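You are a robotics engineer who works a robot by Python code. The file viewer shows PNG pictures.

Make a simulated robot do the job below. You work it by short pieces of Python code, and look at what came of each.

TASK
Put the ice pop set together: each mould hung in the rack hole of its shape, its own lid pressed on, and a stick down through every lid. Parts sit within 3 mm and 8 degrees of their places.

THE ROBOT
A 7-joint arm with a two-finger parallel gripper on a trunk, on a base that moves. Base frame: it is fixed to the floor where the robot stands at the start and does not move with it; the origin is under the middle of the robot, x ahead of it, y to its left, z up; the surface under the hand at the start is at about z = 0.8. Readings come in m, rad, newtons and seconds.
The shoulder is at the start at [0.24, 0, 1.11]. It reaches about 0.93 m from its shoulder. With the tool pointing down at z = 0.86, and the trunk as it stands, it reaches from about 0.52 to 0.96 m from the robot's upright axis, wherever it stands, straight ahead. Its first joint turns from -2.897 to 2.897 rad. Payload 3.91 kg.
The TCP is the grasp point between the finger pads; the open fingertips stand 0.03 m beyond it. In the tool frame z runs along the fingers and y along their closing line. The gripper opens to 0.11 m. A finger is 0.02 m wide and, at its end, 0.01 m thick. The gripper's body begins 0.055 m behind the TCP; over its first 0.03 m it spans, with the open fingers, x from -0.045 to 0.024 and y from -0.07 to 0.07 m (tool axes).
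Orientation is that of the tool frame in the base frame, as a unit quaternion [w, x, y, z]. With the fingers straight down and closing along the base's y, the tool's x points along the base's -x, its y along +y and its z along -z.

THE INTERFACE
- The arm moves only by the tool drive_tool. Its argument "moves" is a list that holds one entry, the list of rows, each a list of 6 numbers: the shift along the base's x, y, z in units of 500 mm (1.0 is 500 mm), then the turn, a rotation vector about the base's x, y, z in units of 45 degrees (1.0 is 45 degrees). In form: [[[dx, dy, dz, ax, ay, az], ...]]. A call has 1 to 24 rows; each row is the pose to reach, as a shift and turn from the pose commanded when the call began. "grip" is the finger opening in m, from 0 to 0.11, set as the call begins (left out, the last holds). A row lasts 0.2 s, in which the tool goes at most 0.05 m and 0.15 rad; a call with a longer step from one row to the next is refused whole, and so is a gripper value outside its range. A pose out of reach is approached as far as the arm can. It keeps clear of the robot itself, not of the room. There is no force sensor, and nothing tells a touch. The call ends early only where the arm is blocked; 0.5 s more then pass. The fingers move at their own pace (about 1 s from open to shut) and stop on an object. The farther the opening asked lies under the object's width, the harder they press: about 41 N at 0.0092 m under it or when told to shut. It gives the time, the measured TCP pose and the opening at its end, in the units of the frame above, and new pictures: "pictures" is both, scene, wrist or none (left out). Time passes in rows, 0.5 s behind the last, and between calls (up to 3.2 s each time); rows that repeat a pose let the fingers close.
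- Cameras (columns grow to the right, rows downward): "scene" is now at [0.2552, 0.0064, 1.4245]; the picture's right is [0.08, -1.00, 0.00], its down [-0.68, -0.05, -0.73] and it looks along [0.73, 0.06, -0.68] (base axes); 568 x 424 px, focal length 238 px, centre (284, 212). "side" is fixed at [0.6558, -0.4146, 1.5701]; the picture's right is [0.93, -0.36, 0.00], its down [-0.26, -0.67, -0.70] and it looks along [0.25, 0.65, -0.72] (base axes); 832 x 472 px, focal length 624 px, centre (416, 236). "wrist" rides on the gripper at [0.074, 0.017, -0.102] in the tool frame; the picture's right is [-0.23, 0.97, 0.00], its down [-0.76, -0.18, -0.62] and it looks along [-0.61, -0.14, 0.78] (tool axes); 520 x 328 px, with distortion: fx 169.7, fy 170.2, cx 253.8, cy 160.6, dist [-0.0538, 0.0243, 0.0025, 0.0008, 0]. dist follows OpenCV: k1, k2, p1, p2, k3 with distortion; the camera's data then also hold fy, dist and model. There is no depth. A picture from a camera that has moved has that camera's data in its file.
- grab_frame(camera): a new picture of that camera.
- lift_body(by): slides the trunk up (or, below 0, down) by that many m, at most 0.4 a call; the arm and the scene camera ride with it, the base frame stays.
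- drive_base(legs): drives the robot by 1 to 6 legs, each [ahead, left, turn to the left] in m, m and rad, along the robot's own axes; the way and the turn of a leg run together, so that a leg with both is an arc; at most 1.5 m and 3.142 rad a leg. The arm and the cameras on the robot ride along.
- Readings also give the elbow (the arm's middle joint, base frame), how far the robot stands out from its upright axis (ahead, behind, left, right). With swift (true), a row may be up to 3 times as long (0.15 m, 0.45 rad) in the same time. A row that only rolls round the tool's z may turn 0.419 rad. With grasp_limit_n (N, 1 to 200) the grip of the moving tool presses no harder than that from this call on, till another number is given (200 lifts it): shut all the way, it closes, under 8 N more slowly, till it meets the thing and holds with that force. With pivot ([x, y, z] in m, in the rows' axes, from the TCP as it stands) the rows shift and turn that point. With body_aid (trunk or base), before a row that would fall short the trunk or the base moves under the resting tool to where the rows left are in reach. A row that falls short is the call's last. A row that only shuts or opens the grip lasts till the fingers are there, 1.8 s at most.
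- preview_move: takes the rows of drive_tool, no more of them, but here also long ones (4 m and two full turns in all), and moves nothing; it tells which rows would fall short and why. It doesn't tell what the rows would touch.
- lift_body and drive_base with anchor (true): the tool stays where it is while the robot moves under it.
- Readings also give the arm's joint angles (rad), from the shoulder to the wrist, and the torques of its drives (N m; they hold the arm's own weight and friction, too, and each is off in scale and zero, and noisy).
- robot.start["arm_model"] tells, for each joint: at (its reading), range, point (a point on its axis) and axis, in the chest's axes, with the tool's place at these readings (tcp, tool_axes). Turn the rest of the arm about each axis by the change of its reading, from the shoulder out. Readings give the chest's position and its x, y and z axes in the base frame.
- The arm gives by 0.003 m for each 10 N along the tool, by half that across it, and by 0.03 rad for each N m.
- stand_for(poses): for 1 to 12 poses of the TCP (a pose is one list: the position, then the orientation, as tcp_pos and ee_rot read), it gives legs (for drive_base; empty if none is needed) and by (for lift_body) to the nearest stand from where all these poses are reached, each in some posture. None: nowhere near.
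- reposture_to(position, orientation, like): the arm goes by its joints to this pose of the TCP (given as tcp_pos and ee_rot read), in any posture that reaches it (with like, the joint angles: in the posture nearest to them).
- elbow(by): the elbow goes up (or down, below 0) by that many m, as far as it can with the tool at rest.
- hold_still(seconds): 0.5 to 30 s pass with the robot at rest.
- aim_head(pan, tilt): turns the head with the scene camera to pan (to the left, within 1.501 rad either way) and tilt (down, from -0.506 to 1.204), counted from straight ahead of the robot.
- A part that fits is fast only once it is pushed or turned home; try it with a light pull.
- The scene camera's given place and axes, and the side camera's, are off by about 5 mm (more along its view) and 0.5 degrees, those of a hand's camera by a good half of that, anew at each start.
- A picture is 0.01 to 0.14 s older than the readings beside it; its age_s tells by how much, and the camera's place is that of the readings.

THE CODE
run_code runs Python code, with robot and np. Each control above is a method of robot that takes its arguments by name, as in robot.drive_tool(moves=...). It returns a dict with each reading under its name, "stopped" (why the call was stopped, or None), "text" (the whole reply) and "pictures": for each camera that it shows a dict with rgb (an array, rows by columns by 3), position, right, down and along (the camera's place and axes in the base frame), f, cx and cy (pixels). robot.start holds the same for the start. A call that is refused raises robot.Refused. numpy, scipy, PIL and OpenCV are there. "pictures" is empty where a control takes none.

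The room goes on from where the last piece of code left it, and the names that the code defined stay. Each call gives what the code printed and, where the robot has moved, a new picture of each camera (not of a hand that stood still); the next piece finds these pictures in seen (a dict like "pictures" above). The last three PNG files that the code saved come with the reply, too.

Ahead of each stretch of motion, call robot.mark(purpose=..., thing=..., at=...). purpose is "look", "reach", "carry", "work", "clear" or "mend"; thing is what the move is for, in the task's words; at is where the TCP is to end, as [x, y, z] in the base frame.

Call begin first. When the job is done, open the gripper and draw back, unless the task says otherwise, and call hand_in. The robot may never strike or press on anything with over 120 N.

Request:
begin()

```text
The code runs in /workdir/runs/start0.
clock: 0.0
tcp_pos: [0.4998, 0.2438, 1.1207]
ee_rot: [0.0, 0.0, 1.0, -0.001]
gripper_width: 0.1103
joint angles: [0.424, 1.936, -1.136, 2.114, -1.031, 1.724, -1.328]
joint torques: [-0.6, 13.43, 4.39, -2.74, 0.27, -0.02, 0.21]
elbow: [0.557, -0.1073, 1.2521]
trunk travel left (down, up): [-0.625, 0.057]
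robot x, y, heading: [-0.0004, -0.0014, 0.001]
stands out: [0.627, 0.34, 0.34, 0.34]
chest position: [0.1405, -0.0011, 1.1112]
chest axes: [[1.0, 0.0, 0.0], [0.0, 1.0, 0.0], [0.0, 0.0, 1.0]]
head pan, tilt: [0.075, 0.75]
at 0 s; pictures: scene, wrist, side
```

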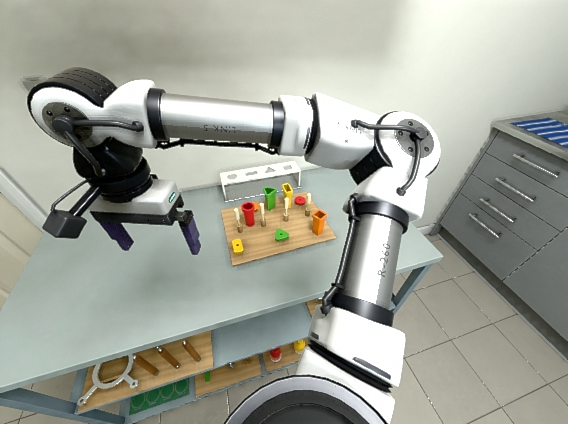

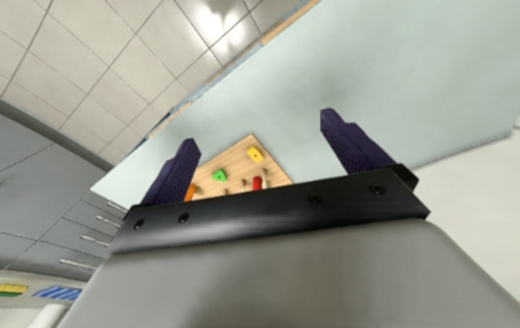

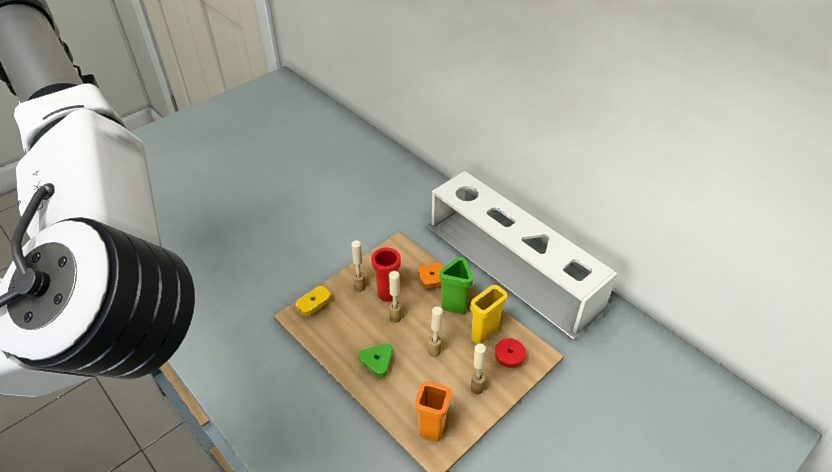

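```python
import json
from PIL import Image
print(robot.start.keys())
for k,v in robot.start.items():
    if k!='pictures': print(k, v)
for k,p in robot.start['pictures'].items():
    print(k,{a:(b if a!='rgb' else b.shape) for a,b in p.items()})
def zoom(p,box,s,name):
    im=Image.fromarray(np.asarray(p['rgb']).astype(np.uint8)).crop(box)
    im=im.resize((im.width*s,im.height*s),Image.BICUBIC); im.save(name)
P0=robot.start['pictures']
zoom(P0['side'],(260,160,640,472),4,'a.png')
zoom(P0['scene'],(205,150,350,275),9,'b.png')
import os; print(os.listdir('.'))
```

```text
dict_keys(['stopped', 'text', 'clock', 'tcp_pos', 'ee_rot', 'gripper_width', 'joint angles', 'joint torques', 'elbow', 'trunk travel left (down, up)', 'robot x, y, heading', 'stands out', 'chest position', 'chest axes', 'head pan, tilt', 'pictures', 'arm_model'])
stopped None
text clock: 0.0
tcp_pos: [0.4998, 0.2438, 1.1207]
ee_rot: [0.0, 0.0, 1.0, -0.001]
gripper_width: 0.1103
joint angles: [0.424, 1.936, -1.136, 2.114, -1.031, 1.724, -1.328]
joint torques: [-0.6, 13.43, 4.39, -2.74, 0.27, -0.02, 0.21]
elbow: [0.557, -0.1073, 1.2521]
trunk travel left (down, up): [-0.625, 0.057]
robot x, y, heading: [-0.0004, -0.0014, 0.001]
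stands out: [0.627, 0.34, 0.34, 0.34]
chest position: [0.1405, -0.0011, 1.1112]
chest axes: [[1.0, 0.0, 0.0], [0.0, 1.0, 0.0], [0.0, 0.0, 1.0]]
head pan, tilt: [0.075, 0.75]
clock 0.0
tcp_pos [0.4998, 0.2438, 1.1207]
ee_rot [0.0, 0.0, 1.0, -0.001]
gripper_width 0.1103
joint angles [0.424, 1.936, -1.136, 2.114, -1.031, 1.724, -1.328]
joint torques [-0.6, 13.43, 4.39, -2.74, 0.27, -0.02, 0.21]
elbow [0.557, -0.1073, 1.2521]
trunk travel left (down, up) [-0.625, 0.057]
robot x, y, heading [-0.0004, -0.0014, 0.001]
stands out [0.627, 0.34, 0.34, 0.34]
chest position [0.1405, -0.0011, 1.1112]
chest axes [[1.0, 0.0, 0.0], [0.0, 1.0, 0.0], [0.0, 0.0, 1.0]]
head pan, tilt [0.075, 0.75]
arm_model {'at': [0.42429, 1.93505, -1.13586, 2.11324, -1.03079, 1.72386, -1.32837], 'range': [[-2.86234, 2.86234], [-1.15192, 2.16421], [-2.56563, 2.56563], [0.03491, 2.56563], [-2.86234, 2.86234], [-2.00713, 2.00713], [-3.00197, 3.00197]], 'point': [[0.1, 0.0, 0.1], [0.1, 0.0, 0.0], [0.192, -0.0415, 0.0385], [0.4149, -0.1071, 0.1422], [0.4176, 0.008, 0.1777], [0.3596, 0.2428, 0.2152], [0.3596, 0.2429, 0.1452]], 'axis': [[0.0, 0.0, -1.0], [-0.4116, -0.9114, 0.0], [0.8516, -0.3846, 0.3563], [-0.4679, -0.251, 0.8474], [-0.2371, 0.9593, 0.1532], [-0.9708, -0.2399, -0.0004], [0.0002, 0.0007, -1.0]], 'slides': [False, False, False, False, False, False, False], 'tcp': [0.3596, 0.243, 0.0102], 'tool_axes': [[-1.0, 0.0002, -0.0002], [0.0002, 1.0, 0.0007], [0.0002, 0.0007, -1.0]]}
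scene {'position': array([0.2552, 0.0064, 1.4245]), 'right': array([ 0.0756, -0.9971,  0.    ]), 'down': array([-0.68  , -0.0516, -0.7314]), 'along': array([ 0.7293,  0.0553, -0.682 ]), 'f': 237.8, 'cx': 284.0, 'cy': 212.0, 'age_s': 0.019, 'rgb': (424, 568, 3)}
wrist {'position': array([0.4256, 0.2603, 1.2225]), 'right': array([0.2274, 0.9738, 0.0015]), 'down': array([ 0.7609, -0.1786,  0.6237]), 'along': array([ 0.6076, -0.1406, -0.7816]), 'f': 169.7, 'cx': 253.8, 'cy': 160.6, 'fy': 170.2, 'dist': array([-0.0538,  0.0243,  0.0025,  0.0008,  0.    ]), 'model': 'radial', 'age_s': 0.038, 'rgb': (328, 520, 3)}
side {'position': array([ 0.6558, -0.4146,  1.5701]), 'right': array([ 0.9332, -0.3592,  0.    ]), 'down': array([-0.2579, -0.6701, -0.696 ]), 'along': array([ 0.25  ,  0.6496, -0.718 ]), 'f': 624.0, 'cx': 416.0, 'cy': 236.0, 'age_s': 0.054, 'rgb': (472, 832, 3)}
['now.json', '.link', '.new', 'a.png', '.mark', '.shown', 'printed.txt', 'pics', 'b.png']
at 0 s; pictures: a.png, b.png
```

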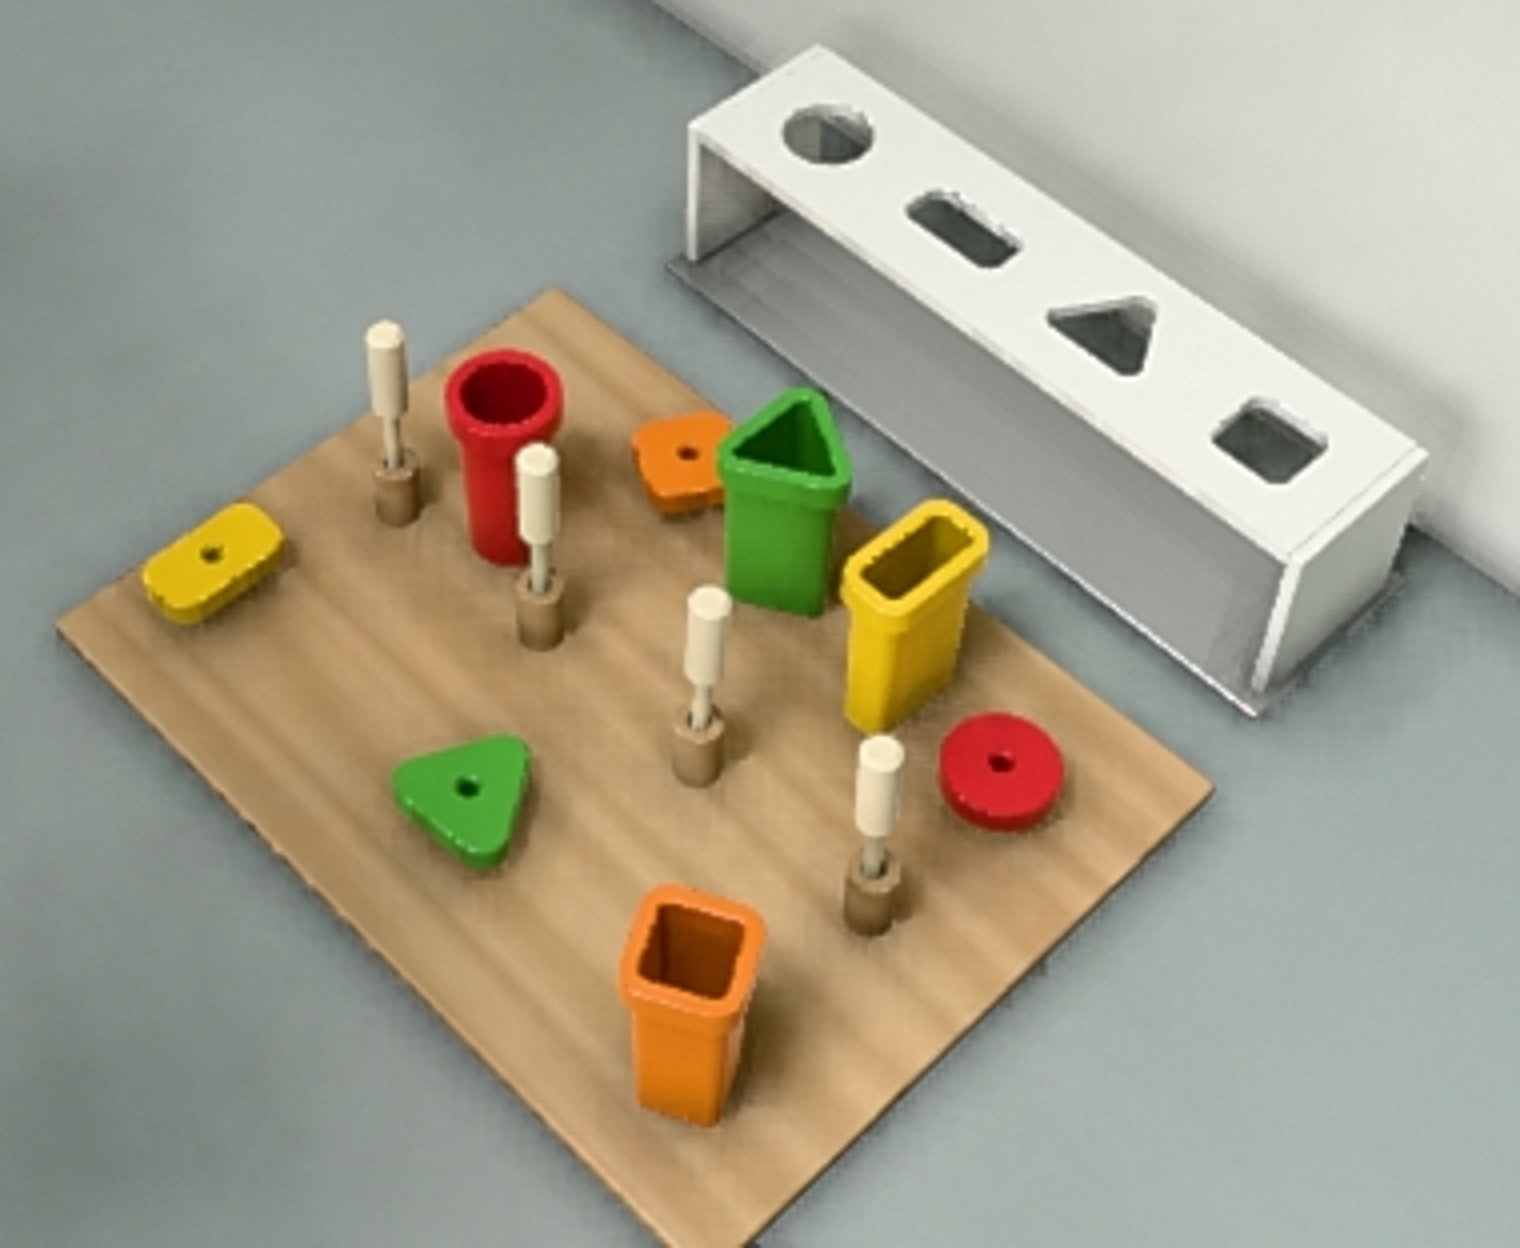

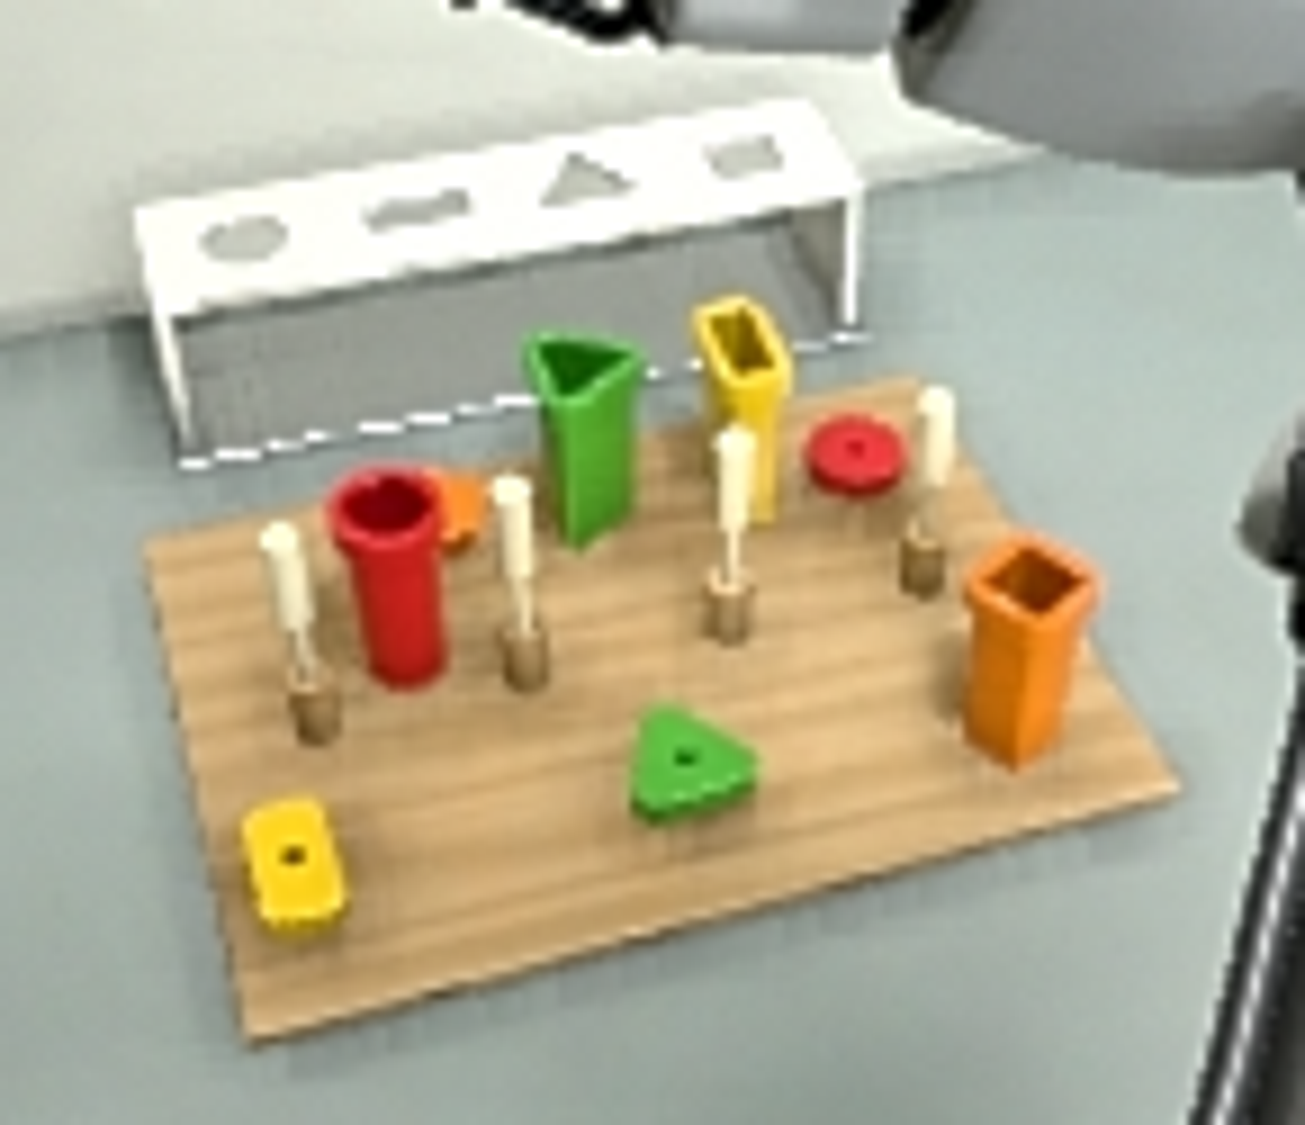

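```python
import cv2
from scipy.spatial.transform import Rotation as Rot
from scipy.optimize import least_squares
np.set_printoptions(precision=4,suppress=True,linewidth=160)
def Rm(p): 
    R=np.array([p['right'],p['down'],p['along']],float)
    u,s,vt=np.linalg.svd(R); return u@vt
def Km(p): return np.array([[p['f'],0,p['cx']],[0,p.get('fy',p['f']),p['cy']],[0,0,1.]])
def proj(p,X):
    X=np.atleast_2d(np.asarray(X,float)); c=(X-p['position'])@Rm(p).T
    x=c[:,0]/c[:,2]; y=c[:,1]/c[:,2]
    if 'dist' in p:
        k1,k2,p1,p2,k3=p['dist']; r2=x*x+y*y; k=1+k1*r2+k2*r2*r2+k3*r2**3
        x,y=x*k+2*p1*x*y+p2*(r2+2*x*x), y*k+p1*(r2+2*y*y)+2*p2*x*y
    return np.c_[p['f']*x+p['cx'],p.get('fy',p['f'])*y+p['cy']]
def ray(p,uv):
    uv=np.atleast_2d(np.asarray(uv,float))
    if 'dist' in p:
        n=cv2.undistortPointsIter(uv.reshape(-1,1,2),Km(p),np.array(p['dist']),None,None,(3,50,1e-9)).reshape(-1,2)
    else: n=(uv-[p['cx'],p['cy']])/p['f']
    d=np.c_[n,np.ones(len(n))]@Rm(p); return d/np.linalg.norm(d,axis=1)[:,None]
def onz(p,uv,z):
    d=ray(p,uv); t=(z-p['position'][2])/d[:,2]; return p['position']+d*t[:,None]
def tri(obs):
    A=np.zeros((3,3));b=np.zeros(3)
    for p,uv in obs:
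        d=ray(p,uv)[0]; M=np.eye(3)-np.outer(d,d); A+=M; b+=M@p['position']
    X=np.linalg.solve(A,b); return X,[ (proj(p,X)[0]-uv).round(2) for p,uv in obs]
S0=P0['side'];C0=P0['scene']
sa=lambda x,y:(260+x/4,160+y/4)
sb=lambda x,y:(205+x/9,150+y/9)
pairs={'ylid':((211,553),(293,855)),'glid':((467,788),(686,758)),'rlid':((1001,763),(855,449)),
'st1':((385,335),(281,538)),'st2':((538,459),(512,491)),'st3':((709,602),(737,439)),'st4':((881,751),(936,399)),
'rm':((505,393),(386,505)),'om':((694,950),(1033,572)),'ym':((916,556),(741,339)),
'bNL':((57,627),(249,1043)),'bFL':((556,288),(144,544)),'bFR':((1214,789),(916,377)),
'hO':((828,134),(245,238)),'hR':((964,228),(417,208)),'hS':((1270,440),(743,157)),
'rkFL':((820,45),(135,210)),'rkNL':((690,125),(160,312)),'rkNR':((1290,560),(862,180)),'rkFR':((1428,452),(810,98)),
'rbNL':((668,266),(180,467)),'rbNR':((1256,714),(870,337))}
for k,(a,b) in pairs.items():
    print(k,*tri([(S0,np.array(sa(*a))),(C0,np.array(sb(*b)))]))
print(open('now.json').read()[:1500]); print(os.listdir('pics'))
```

```text
ylid [0.7221 0.1885 0.8328] [array([ 0.24, -1.05]), array([0.32, 0.4 ])]
glid [0.7784 0.0548 0.8331] [array([ 0.16, -0.61]), array([0.16, 0.2 ])]
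rlid [ 0.9552 -0.0031  0.8359] [array([ 0.24, -1.27]), array([0.29, 0.36])]
st1 [0.7992 0.1989 0.9127] [array([ 0.2 , -1.26]), array([0.36, 0.46])]
st2 [0.8305 0.1216 0.9135] [array([ 0.13, -0.72]), array([0.19, 0.25])]
st3 [0.8616 0.0418 0.9166] [array([ 0.23, -1.2 ]), array([0.3 , 0.38])]
st4 [ 0.8891 -0.0316  0.9178] [array([ 0.28, -1.37]), array([0.32, 0.39])]
rm [0.8346 0.1693 0.8986] [array([ 0.25, -1.56]), array([0.42, 0.55])]
om [ 0.8125 -0.0668  0.903 ] [array([ 0.36, -1.42]), array([0.35, 0.4 ])]
ym [0.9394 0.0448 0.903 ] [array([ 0.29, -1.7 ]), array([0.39, 0.52])]
bNL [0.6606 0.1938 0.8084] [array([ 0.16, -0.56]), array([0.18, 0.22])]
bFL [0.8975 0.2931 0.8125] [array([ 0.19, -1.43]), array([0.4 , 0.52])]
bFR [ 1.0276 -0.03    0.8191] [array([ 0.28, -1.6 ]), array([0.35, 0.43])]
hO [1.0056 0.2627 0.8932] [array([ 0.23, -2.38]), array([0.61, 0.83])]
hR [1.0319 0.1922 0.8947] [array([ 0.28, -2.46]), array([0.59, 0.81])]
hS [1.0846 0.0531 0.8949] [array([ 0.28, -1.99]), array([0.42, 0.58])]
rkFL [1.0267 0.3173 0.8908] [array([ 0.18, -2.21]), array([0.58, 0.79])]
rkNL [0.9553 0.2879 0.8911] [array([ 0.14, -1.38]), array([0.37, 0.5 ])]
rkNR [ 1.058  -0.0012  0.9024] [array([ 0.34, -2.27]), array([0.47, 0.63])]
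rkFR [1.1313 0.025  0.899 ] [array([ 0.26, -1.86]), array([0.37, 0.52])]
rbNL [0.948  0.2905 0.8113] [array([ 0.24, -1.92]), array([0.53, 0.68])]
rbNR [ 1.0579 -0.008   0.8184] [array([ 0.18, -1.05]), array([0.22, 0.29])]
{"scene": "pics/001_scene", "wrist": "pics/001_wrist", "side": "pics/001_side"}
['001_scene.png', '000_scene.png', '000_wrist.json', '000_scene.json', '001_wrist.json', '001_side.png', '001_side.json', '001_wrist.png', '000_wrist.png', '000_side.json', '001_scene.json', '000_side.png']
at 0 s; pictures: none, as the robot has not moved
```

```python
zoom(C0,(0,150,568,424),3,'a.png')
zoom(S0,(0,0,832,472),2,'b.png')
u=np.array([0.932,0.363]);v=np.array([-0.363,0.932])
for nm,p,pts in [('edge scene',C0,[(0,390),(150,345),(300,303),(442,257)]),('wall scene',C0,[(150,200),(205,187),(320,168)]),('wall side',S0,[(286,67),(420,158),(640,315),(820,432)]),('edge side',S0,[(170,380),(240,462)])]:
    X=onz(p,pts,0.803); print(nm); print(np.c_[X,X[:,:2]@u,X[:,:2]@v])
for h in [(1.0056,0.2627),(1.0846,0.0531),(0.7221,0.1885),(0.8125,-0.0668)]: print(np.array(h)@u,np.array(h)@v)
```

```text
edge scene
[[ 0.3209  0.6168  0.803   0.523   0.4584]
 [ 0.4297  0.3415  0.803   0.5245  0.1623]
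 [ 0.5616 -0.014   0.803   0.5183 -0.2169]
 [ 0.7483 -0.461   0.803   0.53   -0.7013]]
wall scene
[[ 0.9499  0.6035  0.803   1.1044  0.2177]
 [ 1.0519  0.409   0.803   1.1289 -0.0006]
 [ 1.2404 -0.0915  0.803   1.1229 -0.5356]]
wall side
[[ 0.8375  0.8978  0.803   1.1065  0.5327]
 [ 1.0062  0.4741  0.803   1.1099  0.0766]
 [ 1.1814  0.0001  0.803   1.1011 -0.4288]
 [ 1.2891 -0.2454  0.803   1.1123 -0.6967]]
edge side
[[ 0.5009  0.1411  0.803   0.5181 -0.0503]
 [ 0.5715 -0.0127  0.803   0.528  -0.2193]]
1.0325793 -0.12019639999999998
1.0301225000000003 -0.3442206
0.7414227 -0.08644029999999997
0.7330016000000001 -0.3571951
at 0 s; pictures: a.png, b.png
```

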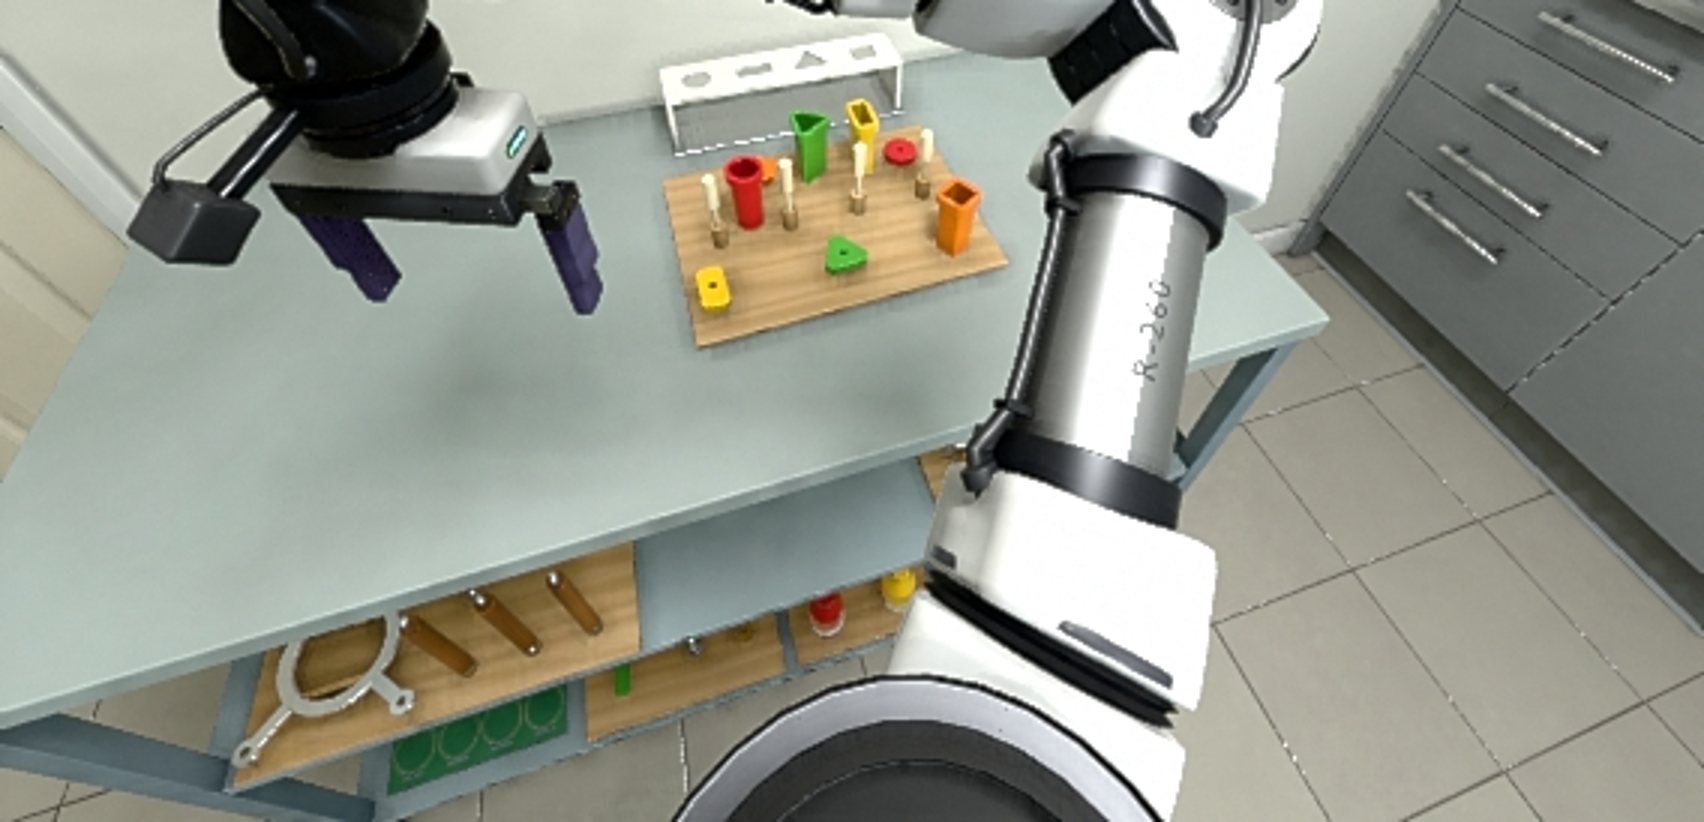

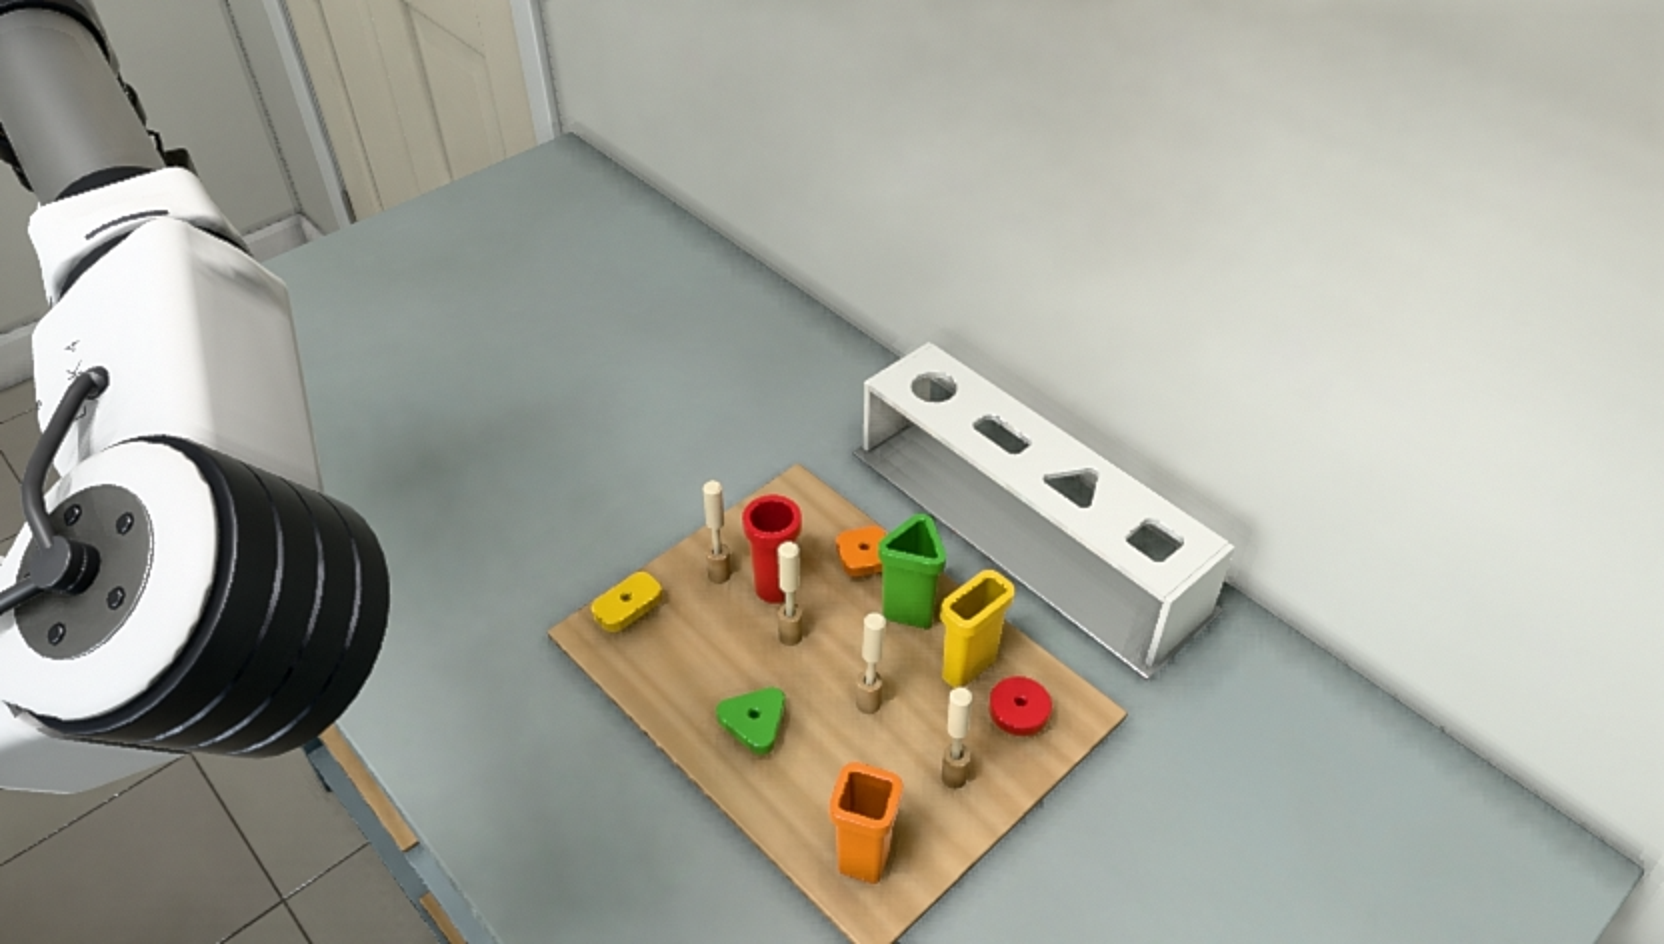

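```python
AM=robot.start['arm_model']
def fk(q,full=False):
    T=np.eye(4); pts=[]
    for i in range(7):
        a=np.array(AM['axis'][i]);a/=np.linalg.norm(a);p=np.array(AM['point'][i])
        pts.append((T@np.r_[p,1])[:3])
        R=Rot.from_rotvec(a*(q[i]-AM['at'][i])).as_matrix()
        M=np.eye(4);M[:3,:3]=R;M[:3,3]=p-R@p;T=T@M
    pos=(T@np.r_[AM['tcp'],1])[:3]; R=T[:3,:3]@np.array(AM['tool_axes']).T
    return (pos,R,np.array(pts)) if full else (pos,R)
TH=np.radians(21.0)
def Rtool(yaw): return Rot.from_euler('z',yaw).as_matrix()@np.diag([-1.,1,-1])
def quat(R): q=Rot.from_matrix(R).as_quat(); return [q[3],q[0],q[1],q[2]]
def q2R(q): return Rot.from_quat([q[1],q[2],q[3],q[0]]).as_matrix()
def uv2xy(a,b,z): return np.array([a*np.cos(TH)-b*np.sin(TH),a*np.sin(TH)+b*np.cos(TH),z])
poses=[list(uv2xy(a,b,z))+quat(Rtool(TH)) for a,b,z in [(1.032,-0.12,0.92),(1.032,-0.344,0.92),(1.032,-0.12,1.04),(1.032,-0.344,1.04),(0.741,-0.086,0.85),(0.733,-0.357,0.92),(0.745,-0.231,0.85),(0.745,-0.231,1.04)]]
r=robot.stand_for(poses=poses); print(r['text'])
print(onz(C0,[(423,236),(430,234.5),(418,238)],0)[:,:2]@u)
zoom(C0,(400,200,470,270),12,'a.png')
zoom(C0,(20,130,220,270),7,'b.png')
zoom(P0['wrist'],(80,80,450,280),4,'c.png')
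```

```text
legs: [[0.225, -0.075, 0.0], [0.0, 0.0, 0.262]]
by: 0.0
[1.1139 1.1108 1.108 ]
at 0 s; pictures: scene, wrist, side, a.png, b.png, c.png
```

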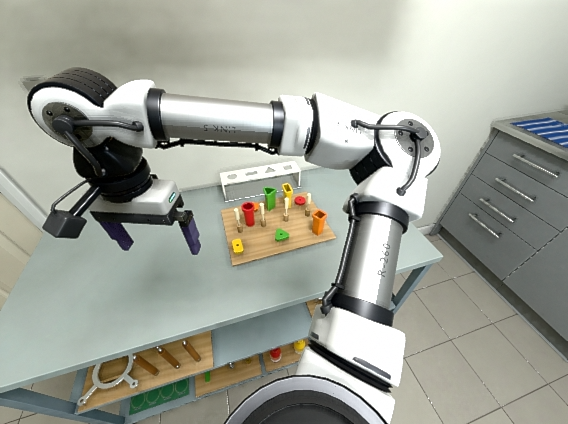

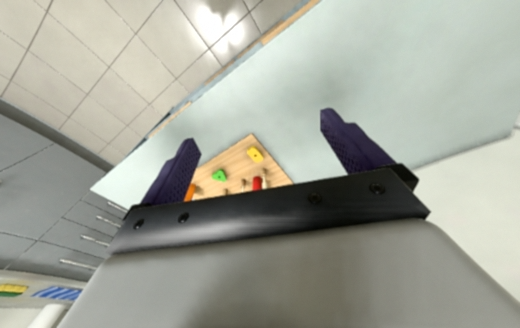

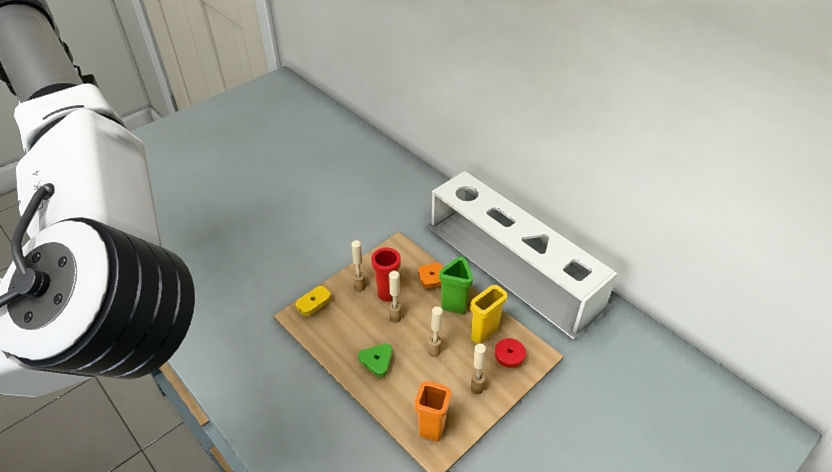

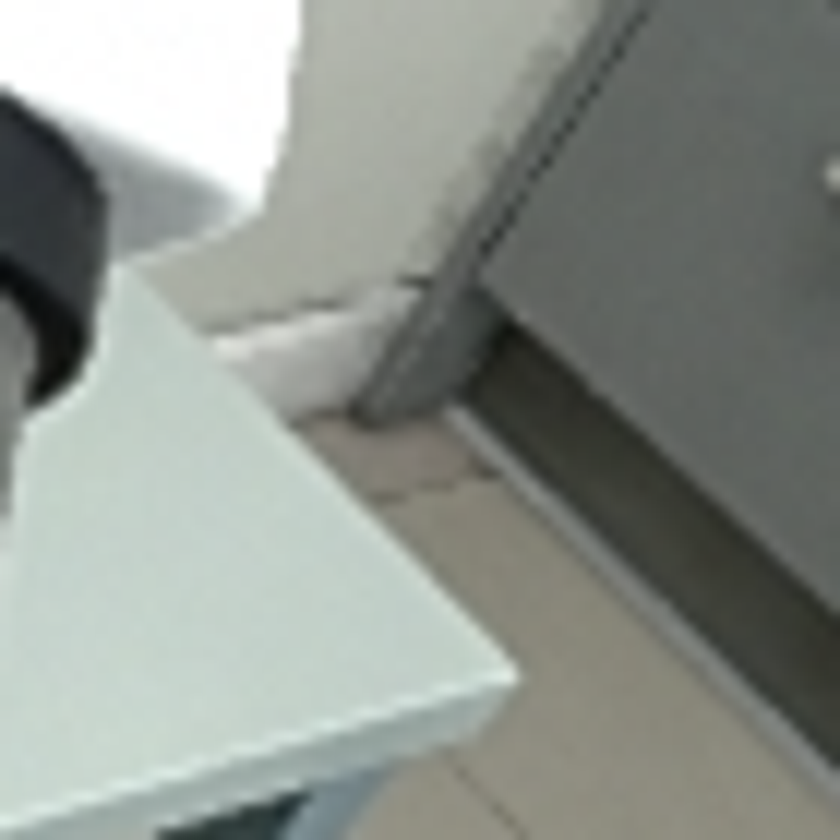

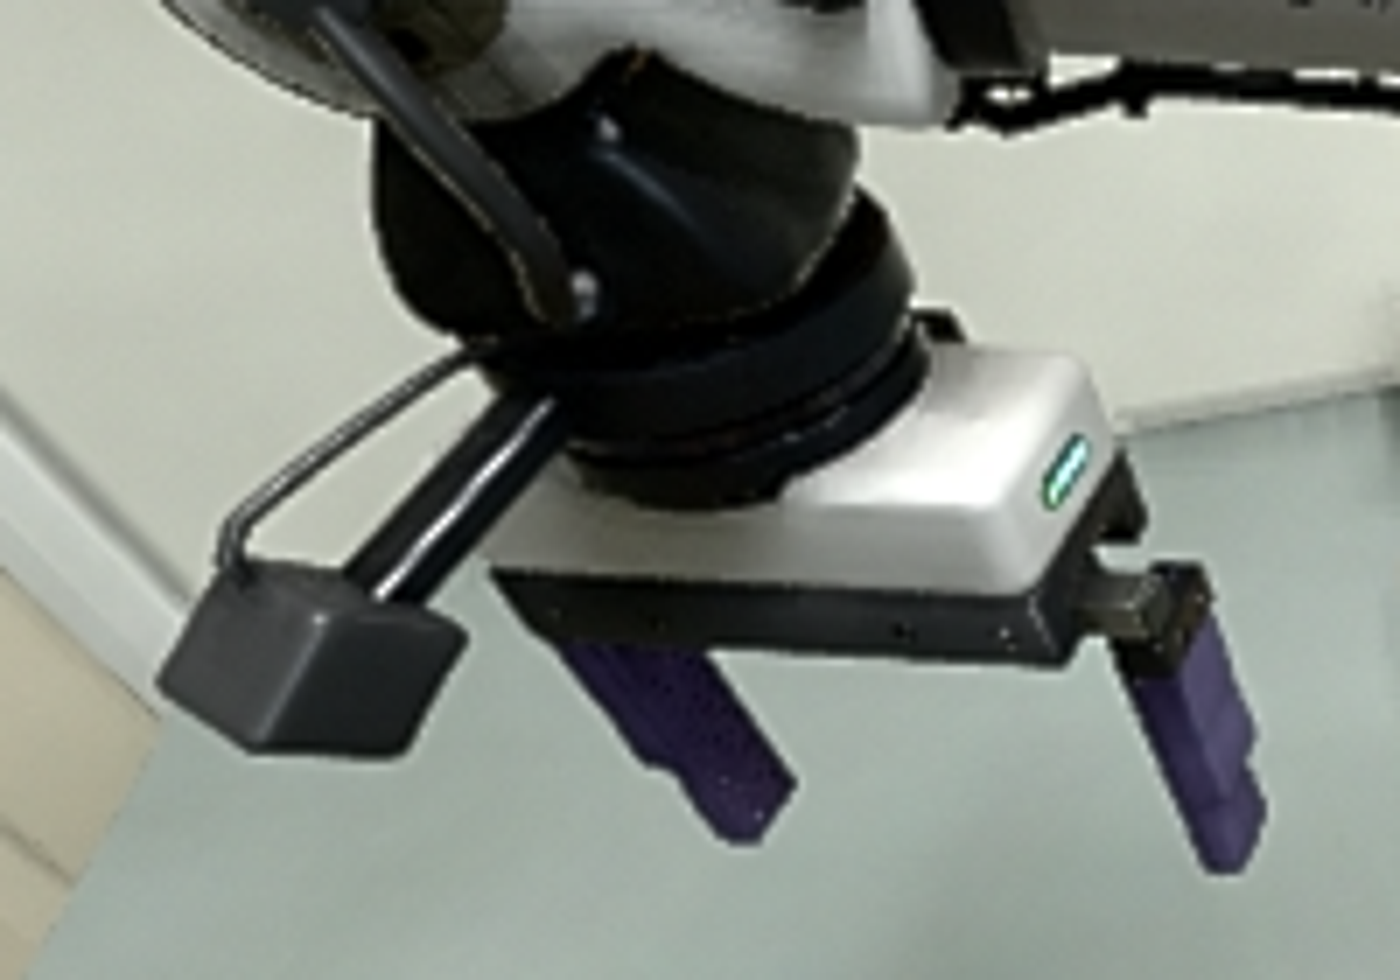

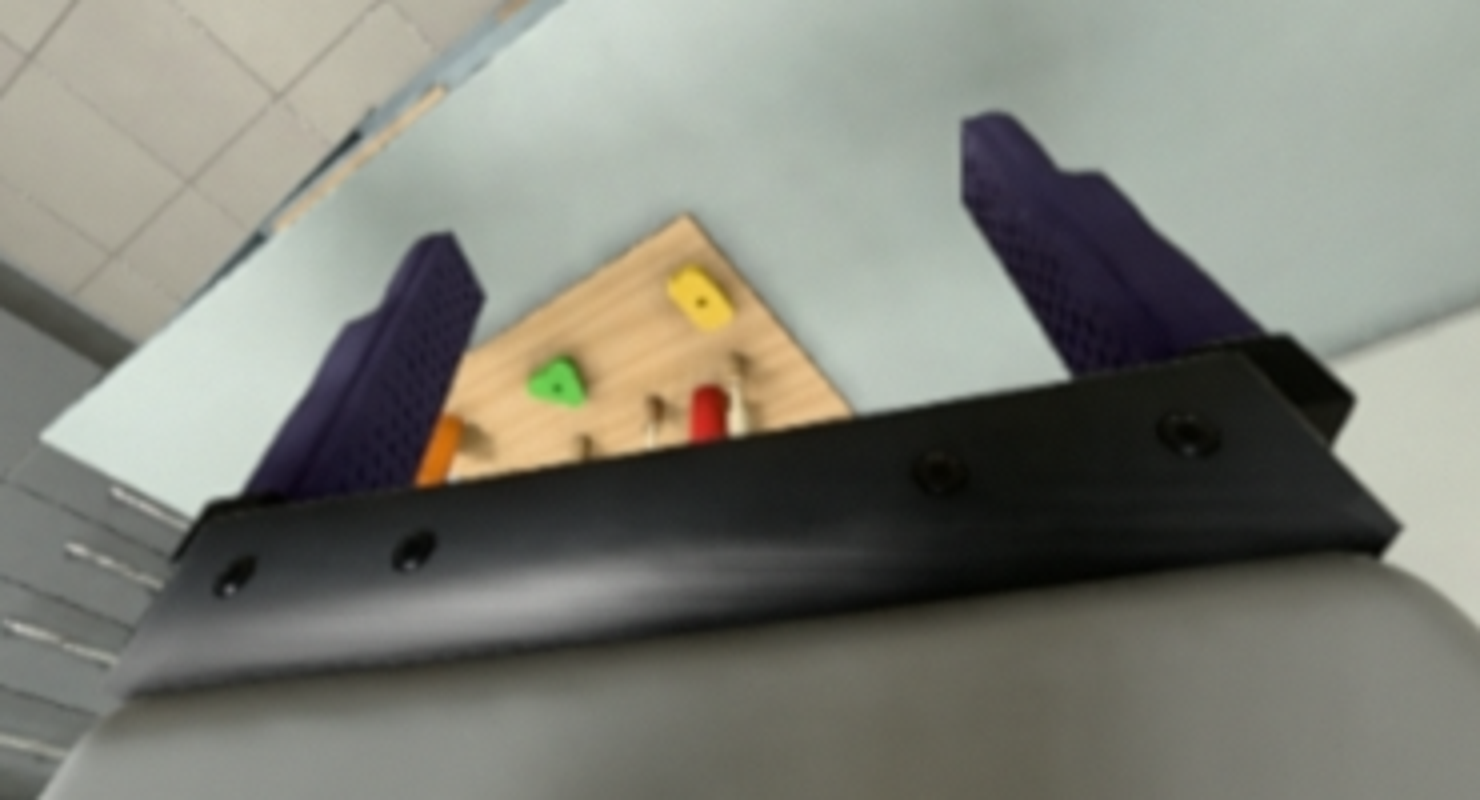

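```python
lo=np.array(AM['range'])[:,0];hi=np.array(AM['range'])[:,1]
def ik(pos,R,q0,chest,head,w=0.02):
    Rc=Rot.from_euler('z',head).as_matrix()
    p=Rc.T@(pos-chest); Rr=Rc.T@R
    def f(q):
        a,B=fk(q); return np.r_[(a-p)*10,Rot.from_matrix(B@Rr.T).as_rotvec()*2,w*(q-q0)]
    s=least_squares(f,np.clip(q0,lo+1e-3,hi-1e-3),bounds=(lo,hi)); a,B,pts=fk(s.x,True)
    return s.x,np.linalg.norm(s.fun[:6]),pts@Rc.T+chest
def xy2uv(X): X=np.asarray(X); return np.stack([X[...,0]*np.cos(TH)+X[...,1]*np.sin(TH),-X[...,0]*np.sin(TH)+X[...,1]*np.cos(TH),X[...,2]],-1)
q0=np.array(robot.start['joint angles'])
for bu,bv in [(0.155,-0.232),(0.155,-0.16)]:
    chest=uv2xy(bu+0.14,bv,1.111); q=q0.copy(); print(bu,bv)
    for a,b,z,y in [(0.75,-0.05,1.08,0),(0.84,-0.145,0.92,0),(1.032,-0.12,1.04,0),(1.032,-0.12,0.92,0),(0.9,-0.3,0.92,90),(1.032,-0.344,1.04,0),(1.032,-0.344,0.92,0),(0.733,-0.357,0.92,0),(0.745,-0.231,0.85,0),(0.741,-0.086,0.85,-90)]:
        q,e,pts=ik(uv2xy(a,b,z),Rtool(TH+np.radians(y)),q,chest,TH)
        print((a,b,z,y),q.round(2),round(e,4),xy2uv(pts[3]).round(2),proj(S0,pts[[3,5]]).round(0).ravel(),proj(S0,uv2xy(a,b,z-0.03)).round(0))
```

```text
0.155 -0.232
(0.75, -0.05, 1.08, 0) [ 0.6   1.82 -1.23  2.05 -1.19  1.75 -1.62] 0.0001 [ 0.7  -0.4   1.21] [450. 261. 248.  -4.] [[283. 173.]]
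(0.84, -0.145, 0.92, 0) [ 0.8   1.62 -1.56  1.98 -1.53  1.56 -1.96] 0.0001 [ 0.67 -0.46  1.13] [478. 393. 382. 130.] [[389. 262.]]
(1.032, -0.12, 1.04, 0) [ 0.35  1.76 -1.49  1.04 -1.45  1.74 -2.44] 0.0006 [ 0.74 -0.32  1.18] [419. 212. 487. -23.] [[474. 134.]]
(1.032, -0.12, 0.92, 0) [ 0.39  1.6  -1.58  1.12 -1.54  1.58 -2.41] 0.0001 [ 0.74 -0.34  1.12] [431. 262. 479.  65.] [[469. 194.]]
(0.9, -0.3, 0.92, 90) [ 0.93  2.16 -2.11  2.18 -1.94  0.77 -3.  ] 1.205 [ 0.6  -0.46  1.3 ] [409. 303. 410. 236.] [[495. 303.]]
(1.032, -0.344, 1.04, 0) [ 0.69  1.95 -1.82  1.04 -1.12  1.56 -2.84] 0.0007 [ 0.68 -0.42  1.23] [449. 267. 645.  46.] [[597. 212.]]
(1.032, -0.344, 0.92, 0) [ 0.7   1.8  -1.91  1.12 -1.21  1.38 -2.79] 0.0001 [ 0.69 -0.43  1.18] [468. 318. 618. 140.] [[580. 272.]]
(0.733, -0.357, 0.92, 0) [ 1.47  2.   -1.73  2.29 -1.33  1.17 -2.41] 0.0004 [ 0.46 -0.56  1.26] [306. 682. 440. 278.] [[435. 404.]]
(0.745, -0.231, 0.85, 0) [ 1.08  1.86 -1.89  2.31 -1.56  1.15 -1.95] 0.0002 [ 0.59 -0.52  1.2 ] [461. 472. 369. 249.] [[378. 364.]]
(0.741, -0.086, 0.85, -90) [ 0.65  1.82 -1.87  2.23 -1.55  1.19 -0.03] 0.0006 [ 0.69 -0.42  1.19] [461. 294. 293. 187.] [[315. 304.]]
0.155 -0.16
(0.75, -0.05, 1.08, 0) [ 0.8   1.75 -1.17  2.13 -1.19  1.8  -1.73] 0.0001 [ 0.66 -0.39  1.19] [406. 292. 248.  -4.] [[283. 173.]]
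(0.84, -0.145, 0.92, 0) [ 0.97  1.56 -1.53  2.01 -1.56  1.61 -2.1 ] 0.0001 [ 0.63 -0.44  1.11] [413. 414. 382. 130.] [[389. 262.]]
(1.032, -0.12, 1.04, 0) [ 0.49  1.74 -1.44  1.09 -1.48  1.76 -2.52] 0.0005 [ 0.72 -0.3   1.17] [389. 210. 487. -23.] [[474. 134.]]
(1.032, -0.12, 0.92, 0) [ 0.52  1.58 -1.54  1.17 -1.58  1.6  -2.49] 0.0001 [ 0.72 -0.31  1.11] [400. 262. 479.  65.] [[469. 194.]]
(0.9, -0.3, 0.92, 90) [ 1.05  2.16 -2.19  2.16 -2.13  0.64 -3.  ] 1.3426 [ 0.57 -0.42  1.3 ] [315. 286. 405. 251.] [[495. 303.]]
(1.032, -0.344, 1.04, 0) [ 0.74  1.9  -1.79  0.92 -1.18  1.6  -2.99] 0.0009 [ 0.67 -0.37  1.22] [394. 245. 645.  46.] [[597. 212.]]
(1.032, -0.344, 0.92, 0) [ 0.77  1.75 -1.86  1.02 -1.26  1.42 -2.94] 0.0001 [ 0.67 -0.38  1.17] [411. 299. 618. 140.] [[580. 272.]]
(0.733, -0.357, 0.92, 0) [ 1.6   1.93 -1.72  2.19 -1.35  1.25 -2.62] 0.0004 [ 0.42 -0.5   1.23] [163. 656. 440. 278.] [[435. 404.]]
(0.745, -0.231, 0.85, 0) [ 1.28  1.81 -1.86  2.29 -1.58  1.2  -2.17] 0.0002 [ 0.53 -0.49  1.19] [345. 512. 369. 249.] [[378. 364.]]
(0.741, -0.086, 0.85, -90) [ 0.9   1.73 -1.82  2.3  -1.61  1.28 -0.18] 0.0006 [ 0.64 -0.42  1.16] [412. 351. 293. 187.] [[315. 304.]]
at 0 s; pictures: none, as the robot has not moved
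```

```python
def segd(a,b,c,d):
    t=np.linspace(0,1,40)[:,None]; A=a+(b-a)*t; B=c+(d-c)*np.linspace(0,1,80)[:,None]
    return np.linalg.norm(A[:,None]-B[None],axis=2).min()
for bu,bv,hd in [(0.155,-0.16,0),(0.155,-0.10,-8),(0.155,-0.10,0),(0.155,-0.04,-12)]:
    h=TH+np.radians(hd); chest=uv2xy(bu,bv,1.111)+0.14*np.array([np.cos(h),np.sin(h),0]); q=q0.copy(); print(bu,bv,hd,uv2xy(bu,bv,0))
    for a,b,z,y in [(0.75,-0.05,1.08,-45),(0.84,-0.145,0.92,-90),(1.032,-0.12,1.04,-90),(1.032,-0.12,0.92,-90),(1.032,-0.195,0.92,-90),(0.9,-0.3,0.92,0),(1.032,-0.27,0.92,-90),(1.032,-0.344,1.04,-90),(1.032,-0.344,0.92,-90),(0.733,-0.357,0.92,-60),(0.745,-0.231,0.85,-90),(0.741,-0.086,0.85,0)]:
        q,e,pts=ik(uv2xy(a,b,z),Rtool(TH+np.radians(y)),q,chest,h)
        T=uv2xy(a,b,z-0.03)
        print((a,b,z,y),q.round(2),round(e,4),xy2uv(pts[3]).round(2),round(min(segd(pts[3],pts[5],T,S0['position']),segd(pts[3],pts[1],T,S0['position'])),3))
```

```text
0.155 -0.16 0 [ 0.202  -0.0938  0.    ]
(0.75, -0.05, 1.08, -45) [ 0.85  1.89 -1.24  2.13 -1.12  1.67 -1.  ] 0.0001 [ 0.64 -0.39  1.23] 0.04
(0.84, -0.145, 0.92, -90) [ 0.97  1.71 -1.62  2.01 -1.47  1.47 -0.54] 0.0002 [ 0.63 -0.43  1.16] 0.007
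(1.032, -0.12, 1.04, -90) [ 0.5   1.8  -1.55  1.09 -1.37  1.69 -0.96] 0.0005 [ 0.72 -0.3   1.19] 0.055
(1.032, -0.12, 0.92, -90) [ 0.52  1.65 -1.65  1.17 -1.47  1.53 -0.92] 0.0001 [ 0.72 -0.31  1.14] 0.046
(1.032, -0.195, 0.92, -90) [ 0.64  1.65 -1.65  1.18 -1.47  1.53 -1.04] 0.0 [ 0.7  -0.35  1.14] 0.052
(0.9, -0.3, 0.92, 0) [ 1.13  1.64 -1.6   1.72 -1.5   1.53 -2.56] 0.0004 [ 0.58 -0.47  1.14] 0.029
(1.032, -0.27, 0.92, -90) [ 0.73  1.64 -1.64  1.13 -1.48  1.54 -1.18] 0.0003 [ 0.69 -0.37  1.13] 0.059
(1.032, -0.344, 1.04, -90) [ 0.75  1.79 -1.56  0.92 -1.4   1.71 -1.39] 0.0002 [ 0.68 -0.37  1.19] 0.078
(1.032, -0.344, 0.92, -90) [ 0.79  1.63 -1.64  1.02 -1.48  1.55 -1.35] 0.0001 [ 0.67 -0.39  1.13] 0.068
(0.733, -0.357, 0.92, -60) [ 1.63  1.65 -1.57  2.19 -1.51  1.53 -1.53] 0.0003 [ 0.41 -0.52  1.14] 0.04
(0.745, -0.231, 0.85, -90) [ 1.35  1.5  -1.71  2.29 -1.72  1.52 -0.62] 0.0003 [ 0.51 -0.5   1.08] 0.015
(0.741, -0.086, 0.85, 0) [ 0.94  1.53 -1.73  2.3  -1.7   1.48 -1.77] 0.0003 [ 0.64 -0.43  1.09] 0.036
0.155 -0.1 -8 [ 0.1805 -0.0378  0.    ]
(0.75, -0.05, 1.08, -45) [ 0.79  1.88 -1.23  2.14 -1.12  1.67 -1.06] 0.0001 [ 0.62 -0.38  1.23] 0.025
(0.84, -0.145, 0.92, -90) [ 0.89  1.7  -1.62  2.   -1.47  1.47 -0.6 ] 0.0002 [ 0.61 -0.42  1.16] 0.008
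(1.032, -0.12, 1.04, -90) [ 0.39  1.8  -1.55  1.08 -1.37  1.69 -1.01] 0.0005 [ 0.71 -0.28  1.19] 0.066
(1.032, -0.12, 0.92, -90) [ 0.42  1.65 -1.65  1.17 -1.47  1.53 -0.97] 0.0001 [ 0.72 -0.29  1.14] 0.057
(1.032, -0.195, 0.92, -90) [ 0.53  1.65 -1.65  1.15 -1.47  1.53 -1.09] 0.0 [ 0.7  -0.33  1.14] 0.064
(0.9, -0.3, 0.92, 0) [ 1.02  1.64 -1.6   1.68 -1.5   1.54 -2.62] 0.0004 [ 0.57 -0.45  1.13] 0.04
(1.032, -0.27, 0.92, -90) [ 0.61  1.64 -1.64  1.08 -1.48  1.54 -1.24] 0.0003 [ 0.68 -0.35  1.13] 0.072
(1.032, -0.344, 1.04, -90) [ 0.61  1.78 -1.57  0.84 -1.41  1.72 -1.47] 0.0002 [ 0.67 -0.35  1.19] 0.091
(1.032, -0.344, 0.92, -90) [ 0.65  1.63 -1.64  0.94 -1.49  1.55 -1.42] 0.0001 [ 0.67 -0.36  1.13] 0.081
(0.733, -0.357, 0.92, -60) [ 1.51  1.64 -1.57  2.14 -1.51  1.53 -1.61] 0.0003 [ 0.4  -0.49  1.14] 0.049
(0.745, -0.231, 0.85, -90) [ 1.27  1.5  -1.71  2.26 -1.71  1.51 -0.71] 0.0003 [ 0.49 -0.48  1.08] 0.028
(0.741, -0.086, 0.85, 0) [ 0.88  1.54 -1.73  2.31 -1.7   1.48 -1.84] 0.0003 [ 0.61 -0.42  1.09] 0.022
0.155 -0.1 0 [ 0.1805 -0.0378  0.    ]
(0.75, -0.05, 1.08, -45) [ 1.01  1.83 -1.19  2.17 -1.14  1.73 -1.11] 0.0001 [ 0.61 -0.37  1.21] 0.012
(0.84, -0.145, 0.92, -90) [ 1.1   1.64 -1.58  2.   -1.51  1.53 -0.67] 0.0002 [ 0.59 -0.4   1.14] 0.022
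(1.032, -0.12, 1.04, -90) [ 0.59  1.78 -1.51  1.1  -1.42  1.72 -1.05] 0.0005 [ 0.71 -0.27  1.19] 0.073
(1.032, -0.12, 0.92, -90) [ 0.62  1.62 -1.6   1.18 -1.51  1.56 -1.01] 0.0001 [ 0.71 -0.28  1.13] 0.066
(1.032, -0.195, 0.92, -90) [ 0.72  1.62 -1.6   1.14 -1.51  1.56 -1.15] 0.0 [ 0.69 -0.31  1.13] 0.074
(0.9, -0.3, 0.92, 0) [ 1.2   1.61 -1.57  1.64 -1.53  1.57 -2.7 ] 0.0004 [ 0.56 -0.42  1.13] 0.053
(1.032, -0.27, 0.92, -90) [ 0.78  1.61 -1.6   1.04 -1.52  1.57 -1.31] 0.0003 [ 0.68 -0.33  1.12] 0.082
(1.032, -0.344, 1.04, -90) [ 0.75  1.76 -1.53  0.76 -1.46  1.74 -1.55] 0.0003 [ 0.68 -0.32  1.18] 0.103
(1.032, -0.344, 0.92, -90) [ 0.8   1.61 -1.6   0.87 -1.53  1.57 -1.5 ] 0.0001 [ 0.67 -0.33  1.12] 0.093
(0.733, -0.357, 0.92, -60) [ 1.69  1.6  -1.55  2.08 -1.53  1.57 -1.7 ] 0.0003 [ 0.39 -0.46  1.12] 0.059
(0.745, -0.231, 0.85, -90) [ 1.49  1.46 -1.68  2.24 -1.73  1.55 -0.81] 0.0003 [ 0.46 -0.45  1.07] 0.043
(0.741, -0.086, 0.85, 0) [ 1.13  1.51 -1.72  2.32 -1.72  1.51 -1.93] 0.0003 [ 0.58 -0.41  1.08] 0.006
0.155 -0.04 -12 [0.159  0.0182 0.    ]
(0.75, -0.05, 1.08, -45) [ 0.83  1.85 -1.21  2.16 -1.13  1.7  -1.16] 0.0001 [ 0.59 -0.37  1.22] 0.004
(0.84, -0.145, 0.92, -90) [ 0.9   1.67 -1.6   1.98 -1.49  1.51 -0.71] 0.0002 [ 0.58 -0.4   1.15] 0.03
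(1.032, -0.12, 1.04, -90) [ 0.38  1.79 -1.53  1.06 -1.4   1.71 -1.08] 0.0005 [ 0.7  -0.26  1.19] 0.081
(1.032, -0.12, 0.92, -90) [ 0.41  1.63 -1.62  1.15 -1.49  1.55 -1.05] 0.0001 [ 0.7  -0.27  1.13] 0.074
(1.032, -0.195, 0.92, -90) [ 0.5   1.63 -1.62  1.1  -1.49  1.55 -1.19] 0.0 [ 0.69 -0.3   1.13] 0.082
(0.9, -0.3, 0.92, 0) [ 0.98  1.62 -1.59  1.6  -1.52  1.55 -2.73] 0.0004 [ 0.56 -0.41  1.13] 0.058
(1.032, -0.27, 0.92, -90) [ 0.56  1.62 -1.62  0.99 -1.51  1.56 -1.35] 0.0003 [ 0.67 -0.31  1.13] 0.09
(1.032, -0.344, 1.04, -90) [ 0.51  1.77 -1.56  0.67 -1.45  1.73 -1.61] 0.0004 [ 0.68 -0.29  1.18] 0.112
(1.032, -0.344, 0.92, -90) [ 0.57  1.61 -1.62  0.8  -1.51  1.57 -1.55] 0.0001 [ 0.67 -0.32  1.12] 0.1
(0.733, -0.357, 0.92, -60) [ 1.48  1.62 -1.56  2.05 -1.52  1.55 -1.73] 0.0004 [ 0.38 -0.45  1.13] 0.063
(0.745, -0.231, 0.85, -90) [ 1.28  1.48 -1.69  2.21 -1.71  1.53 -0.84] 0.0003 [ 0.45 -0.44  1.08] 0.048
(0.741, -0.086, 0.85, 0) [ 0.94  1.53 -1.72  2.31 -1.71  1.49 -1.97] 0.0003 [ 0.57 -0.4   1.09] 0.005
at 0 s; pictures: none, as the robot has not moved
```

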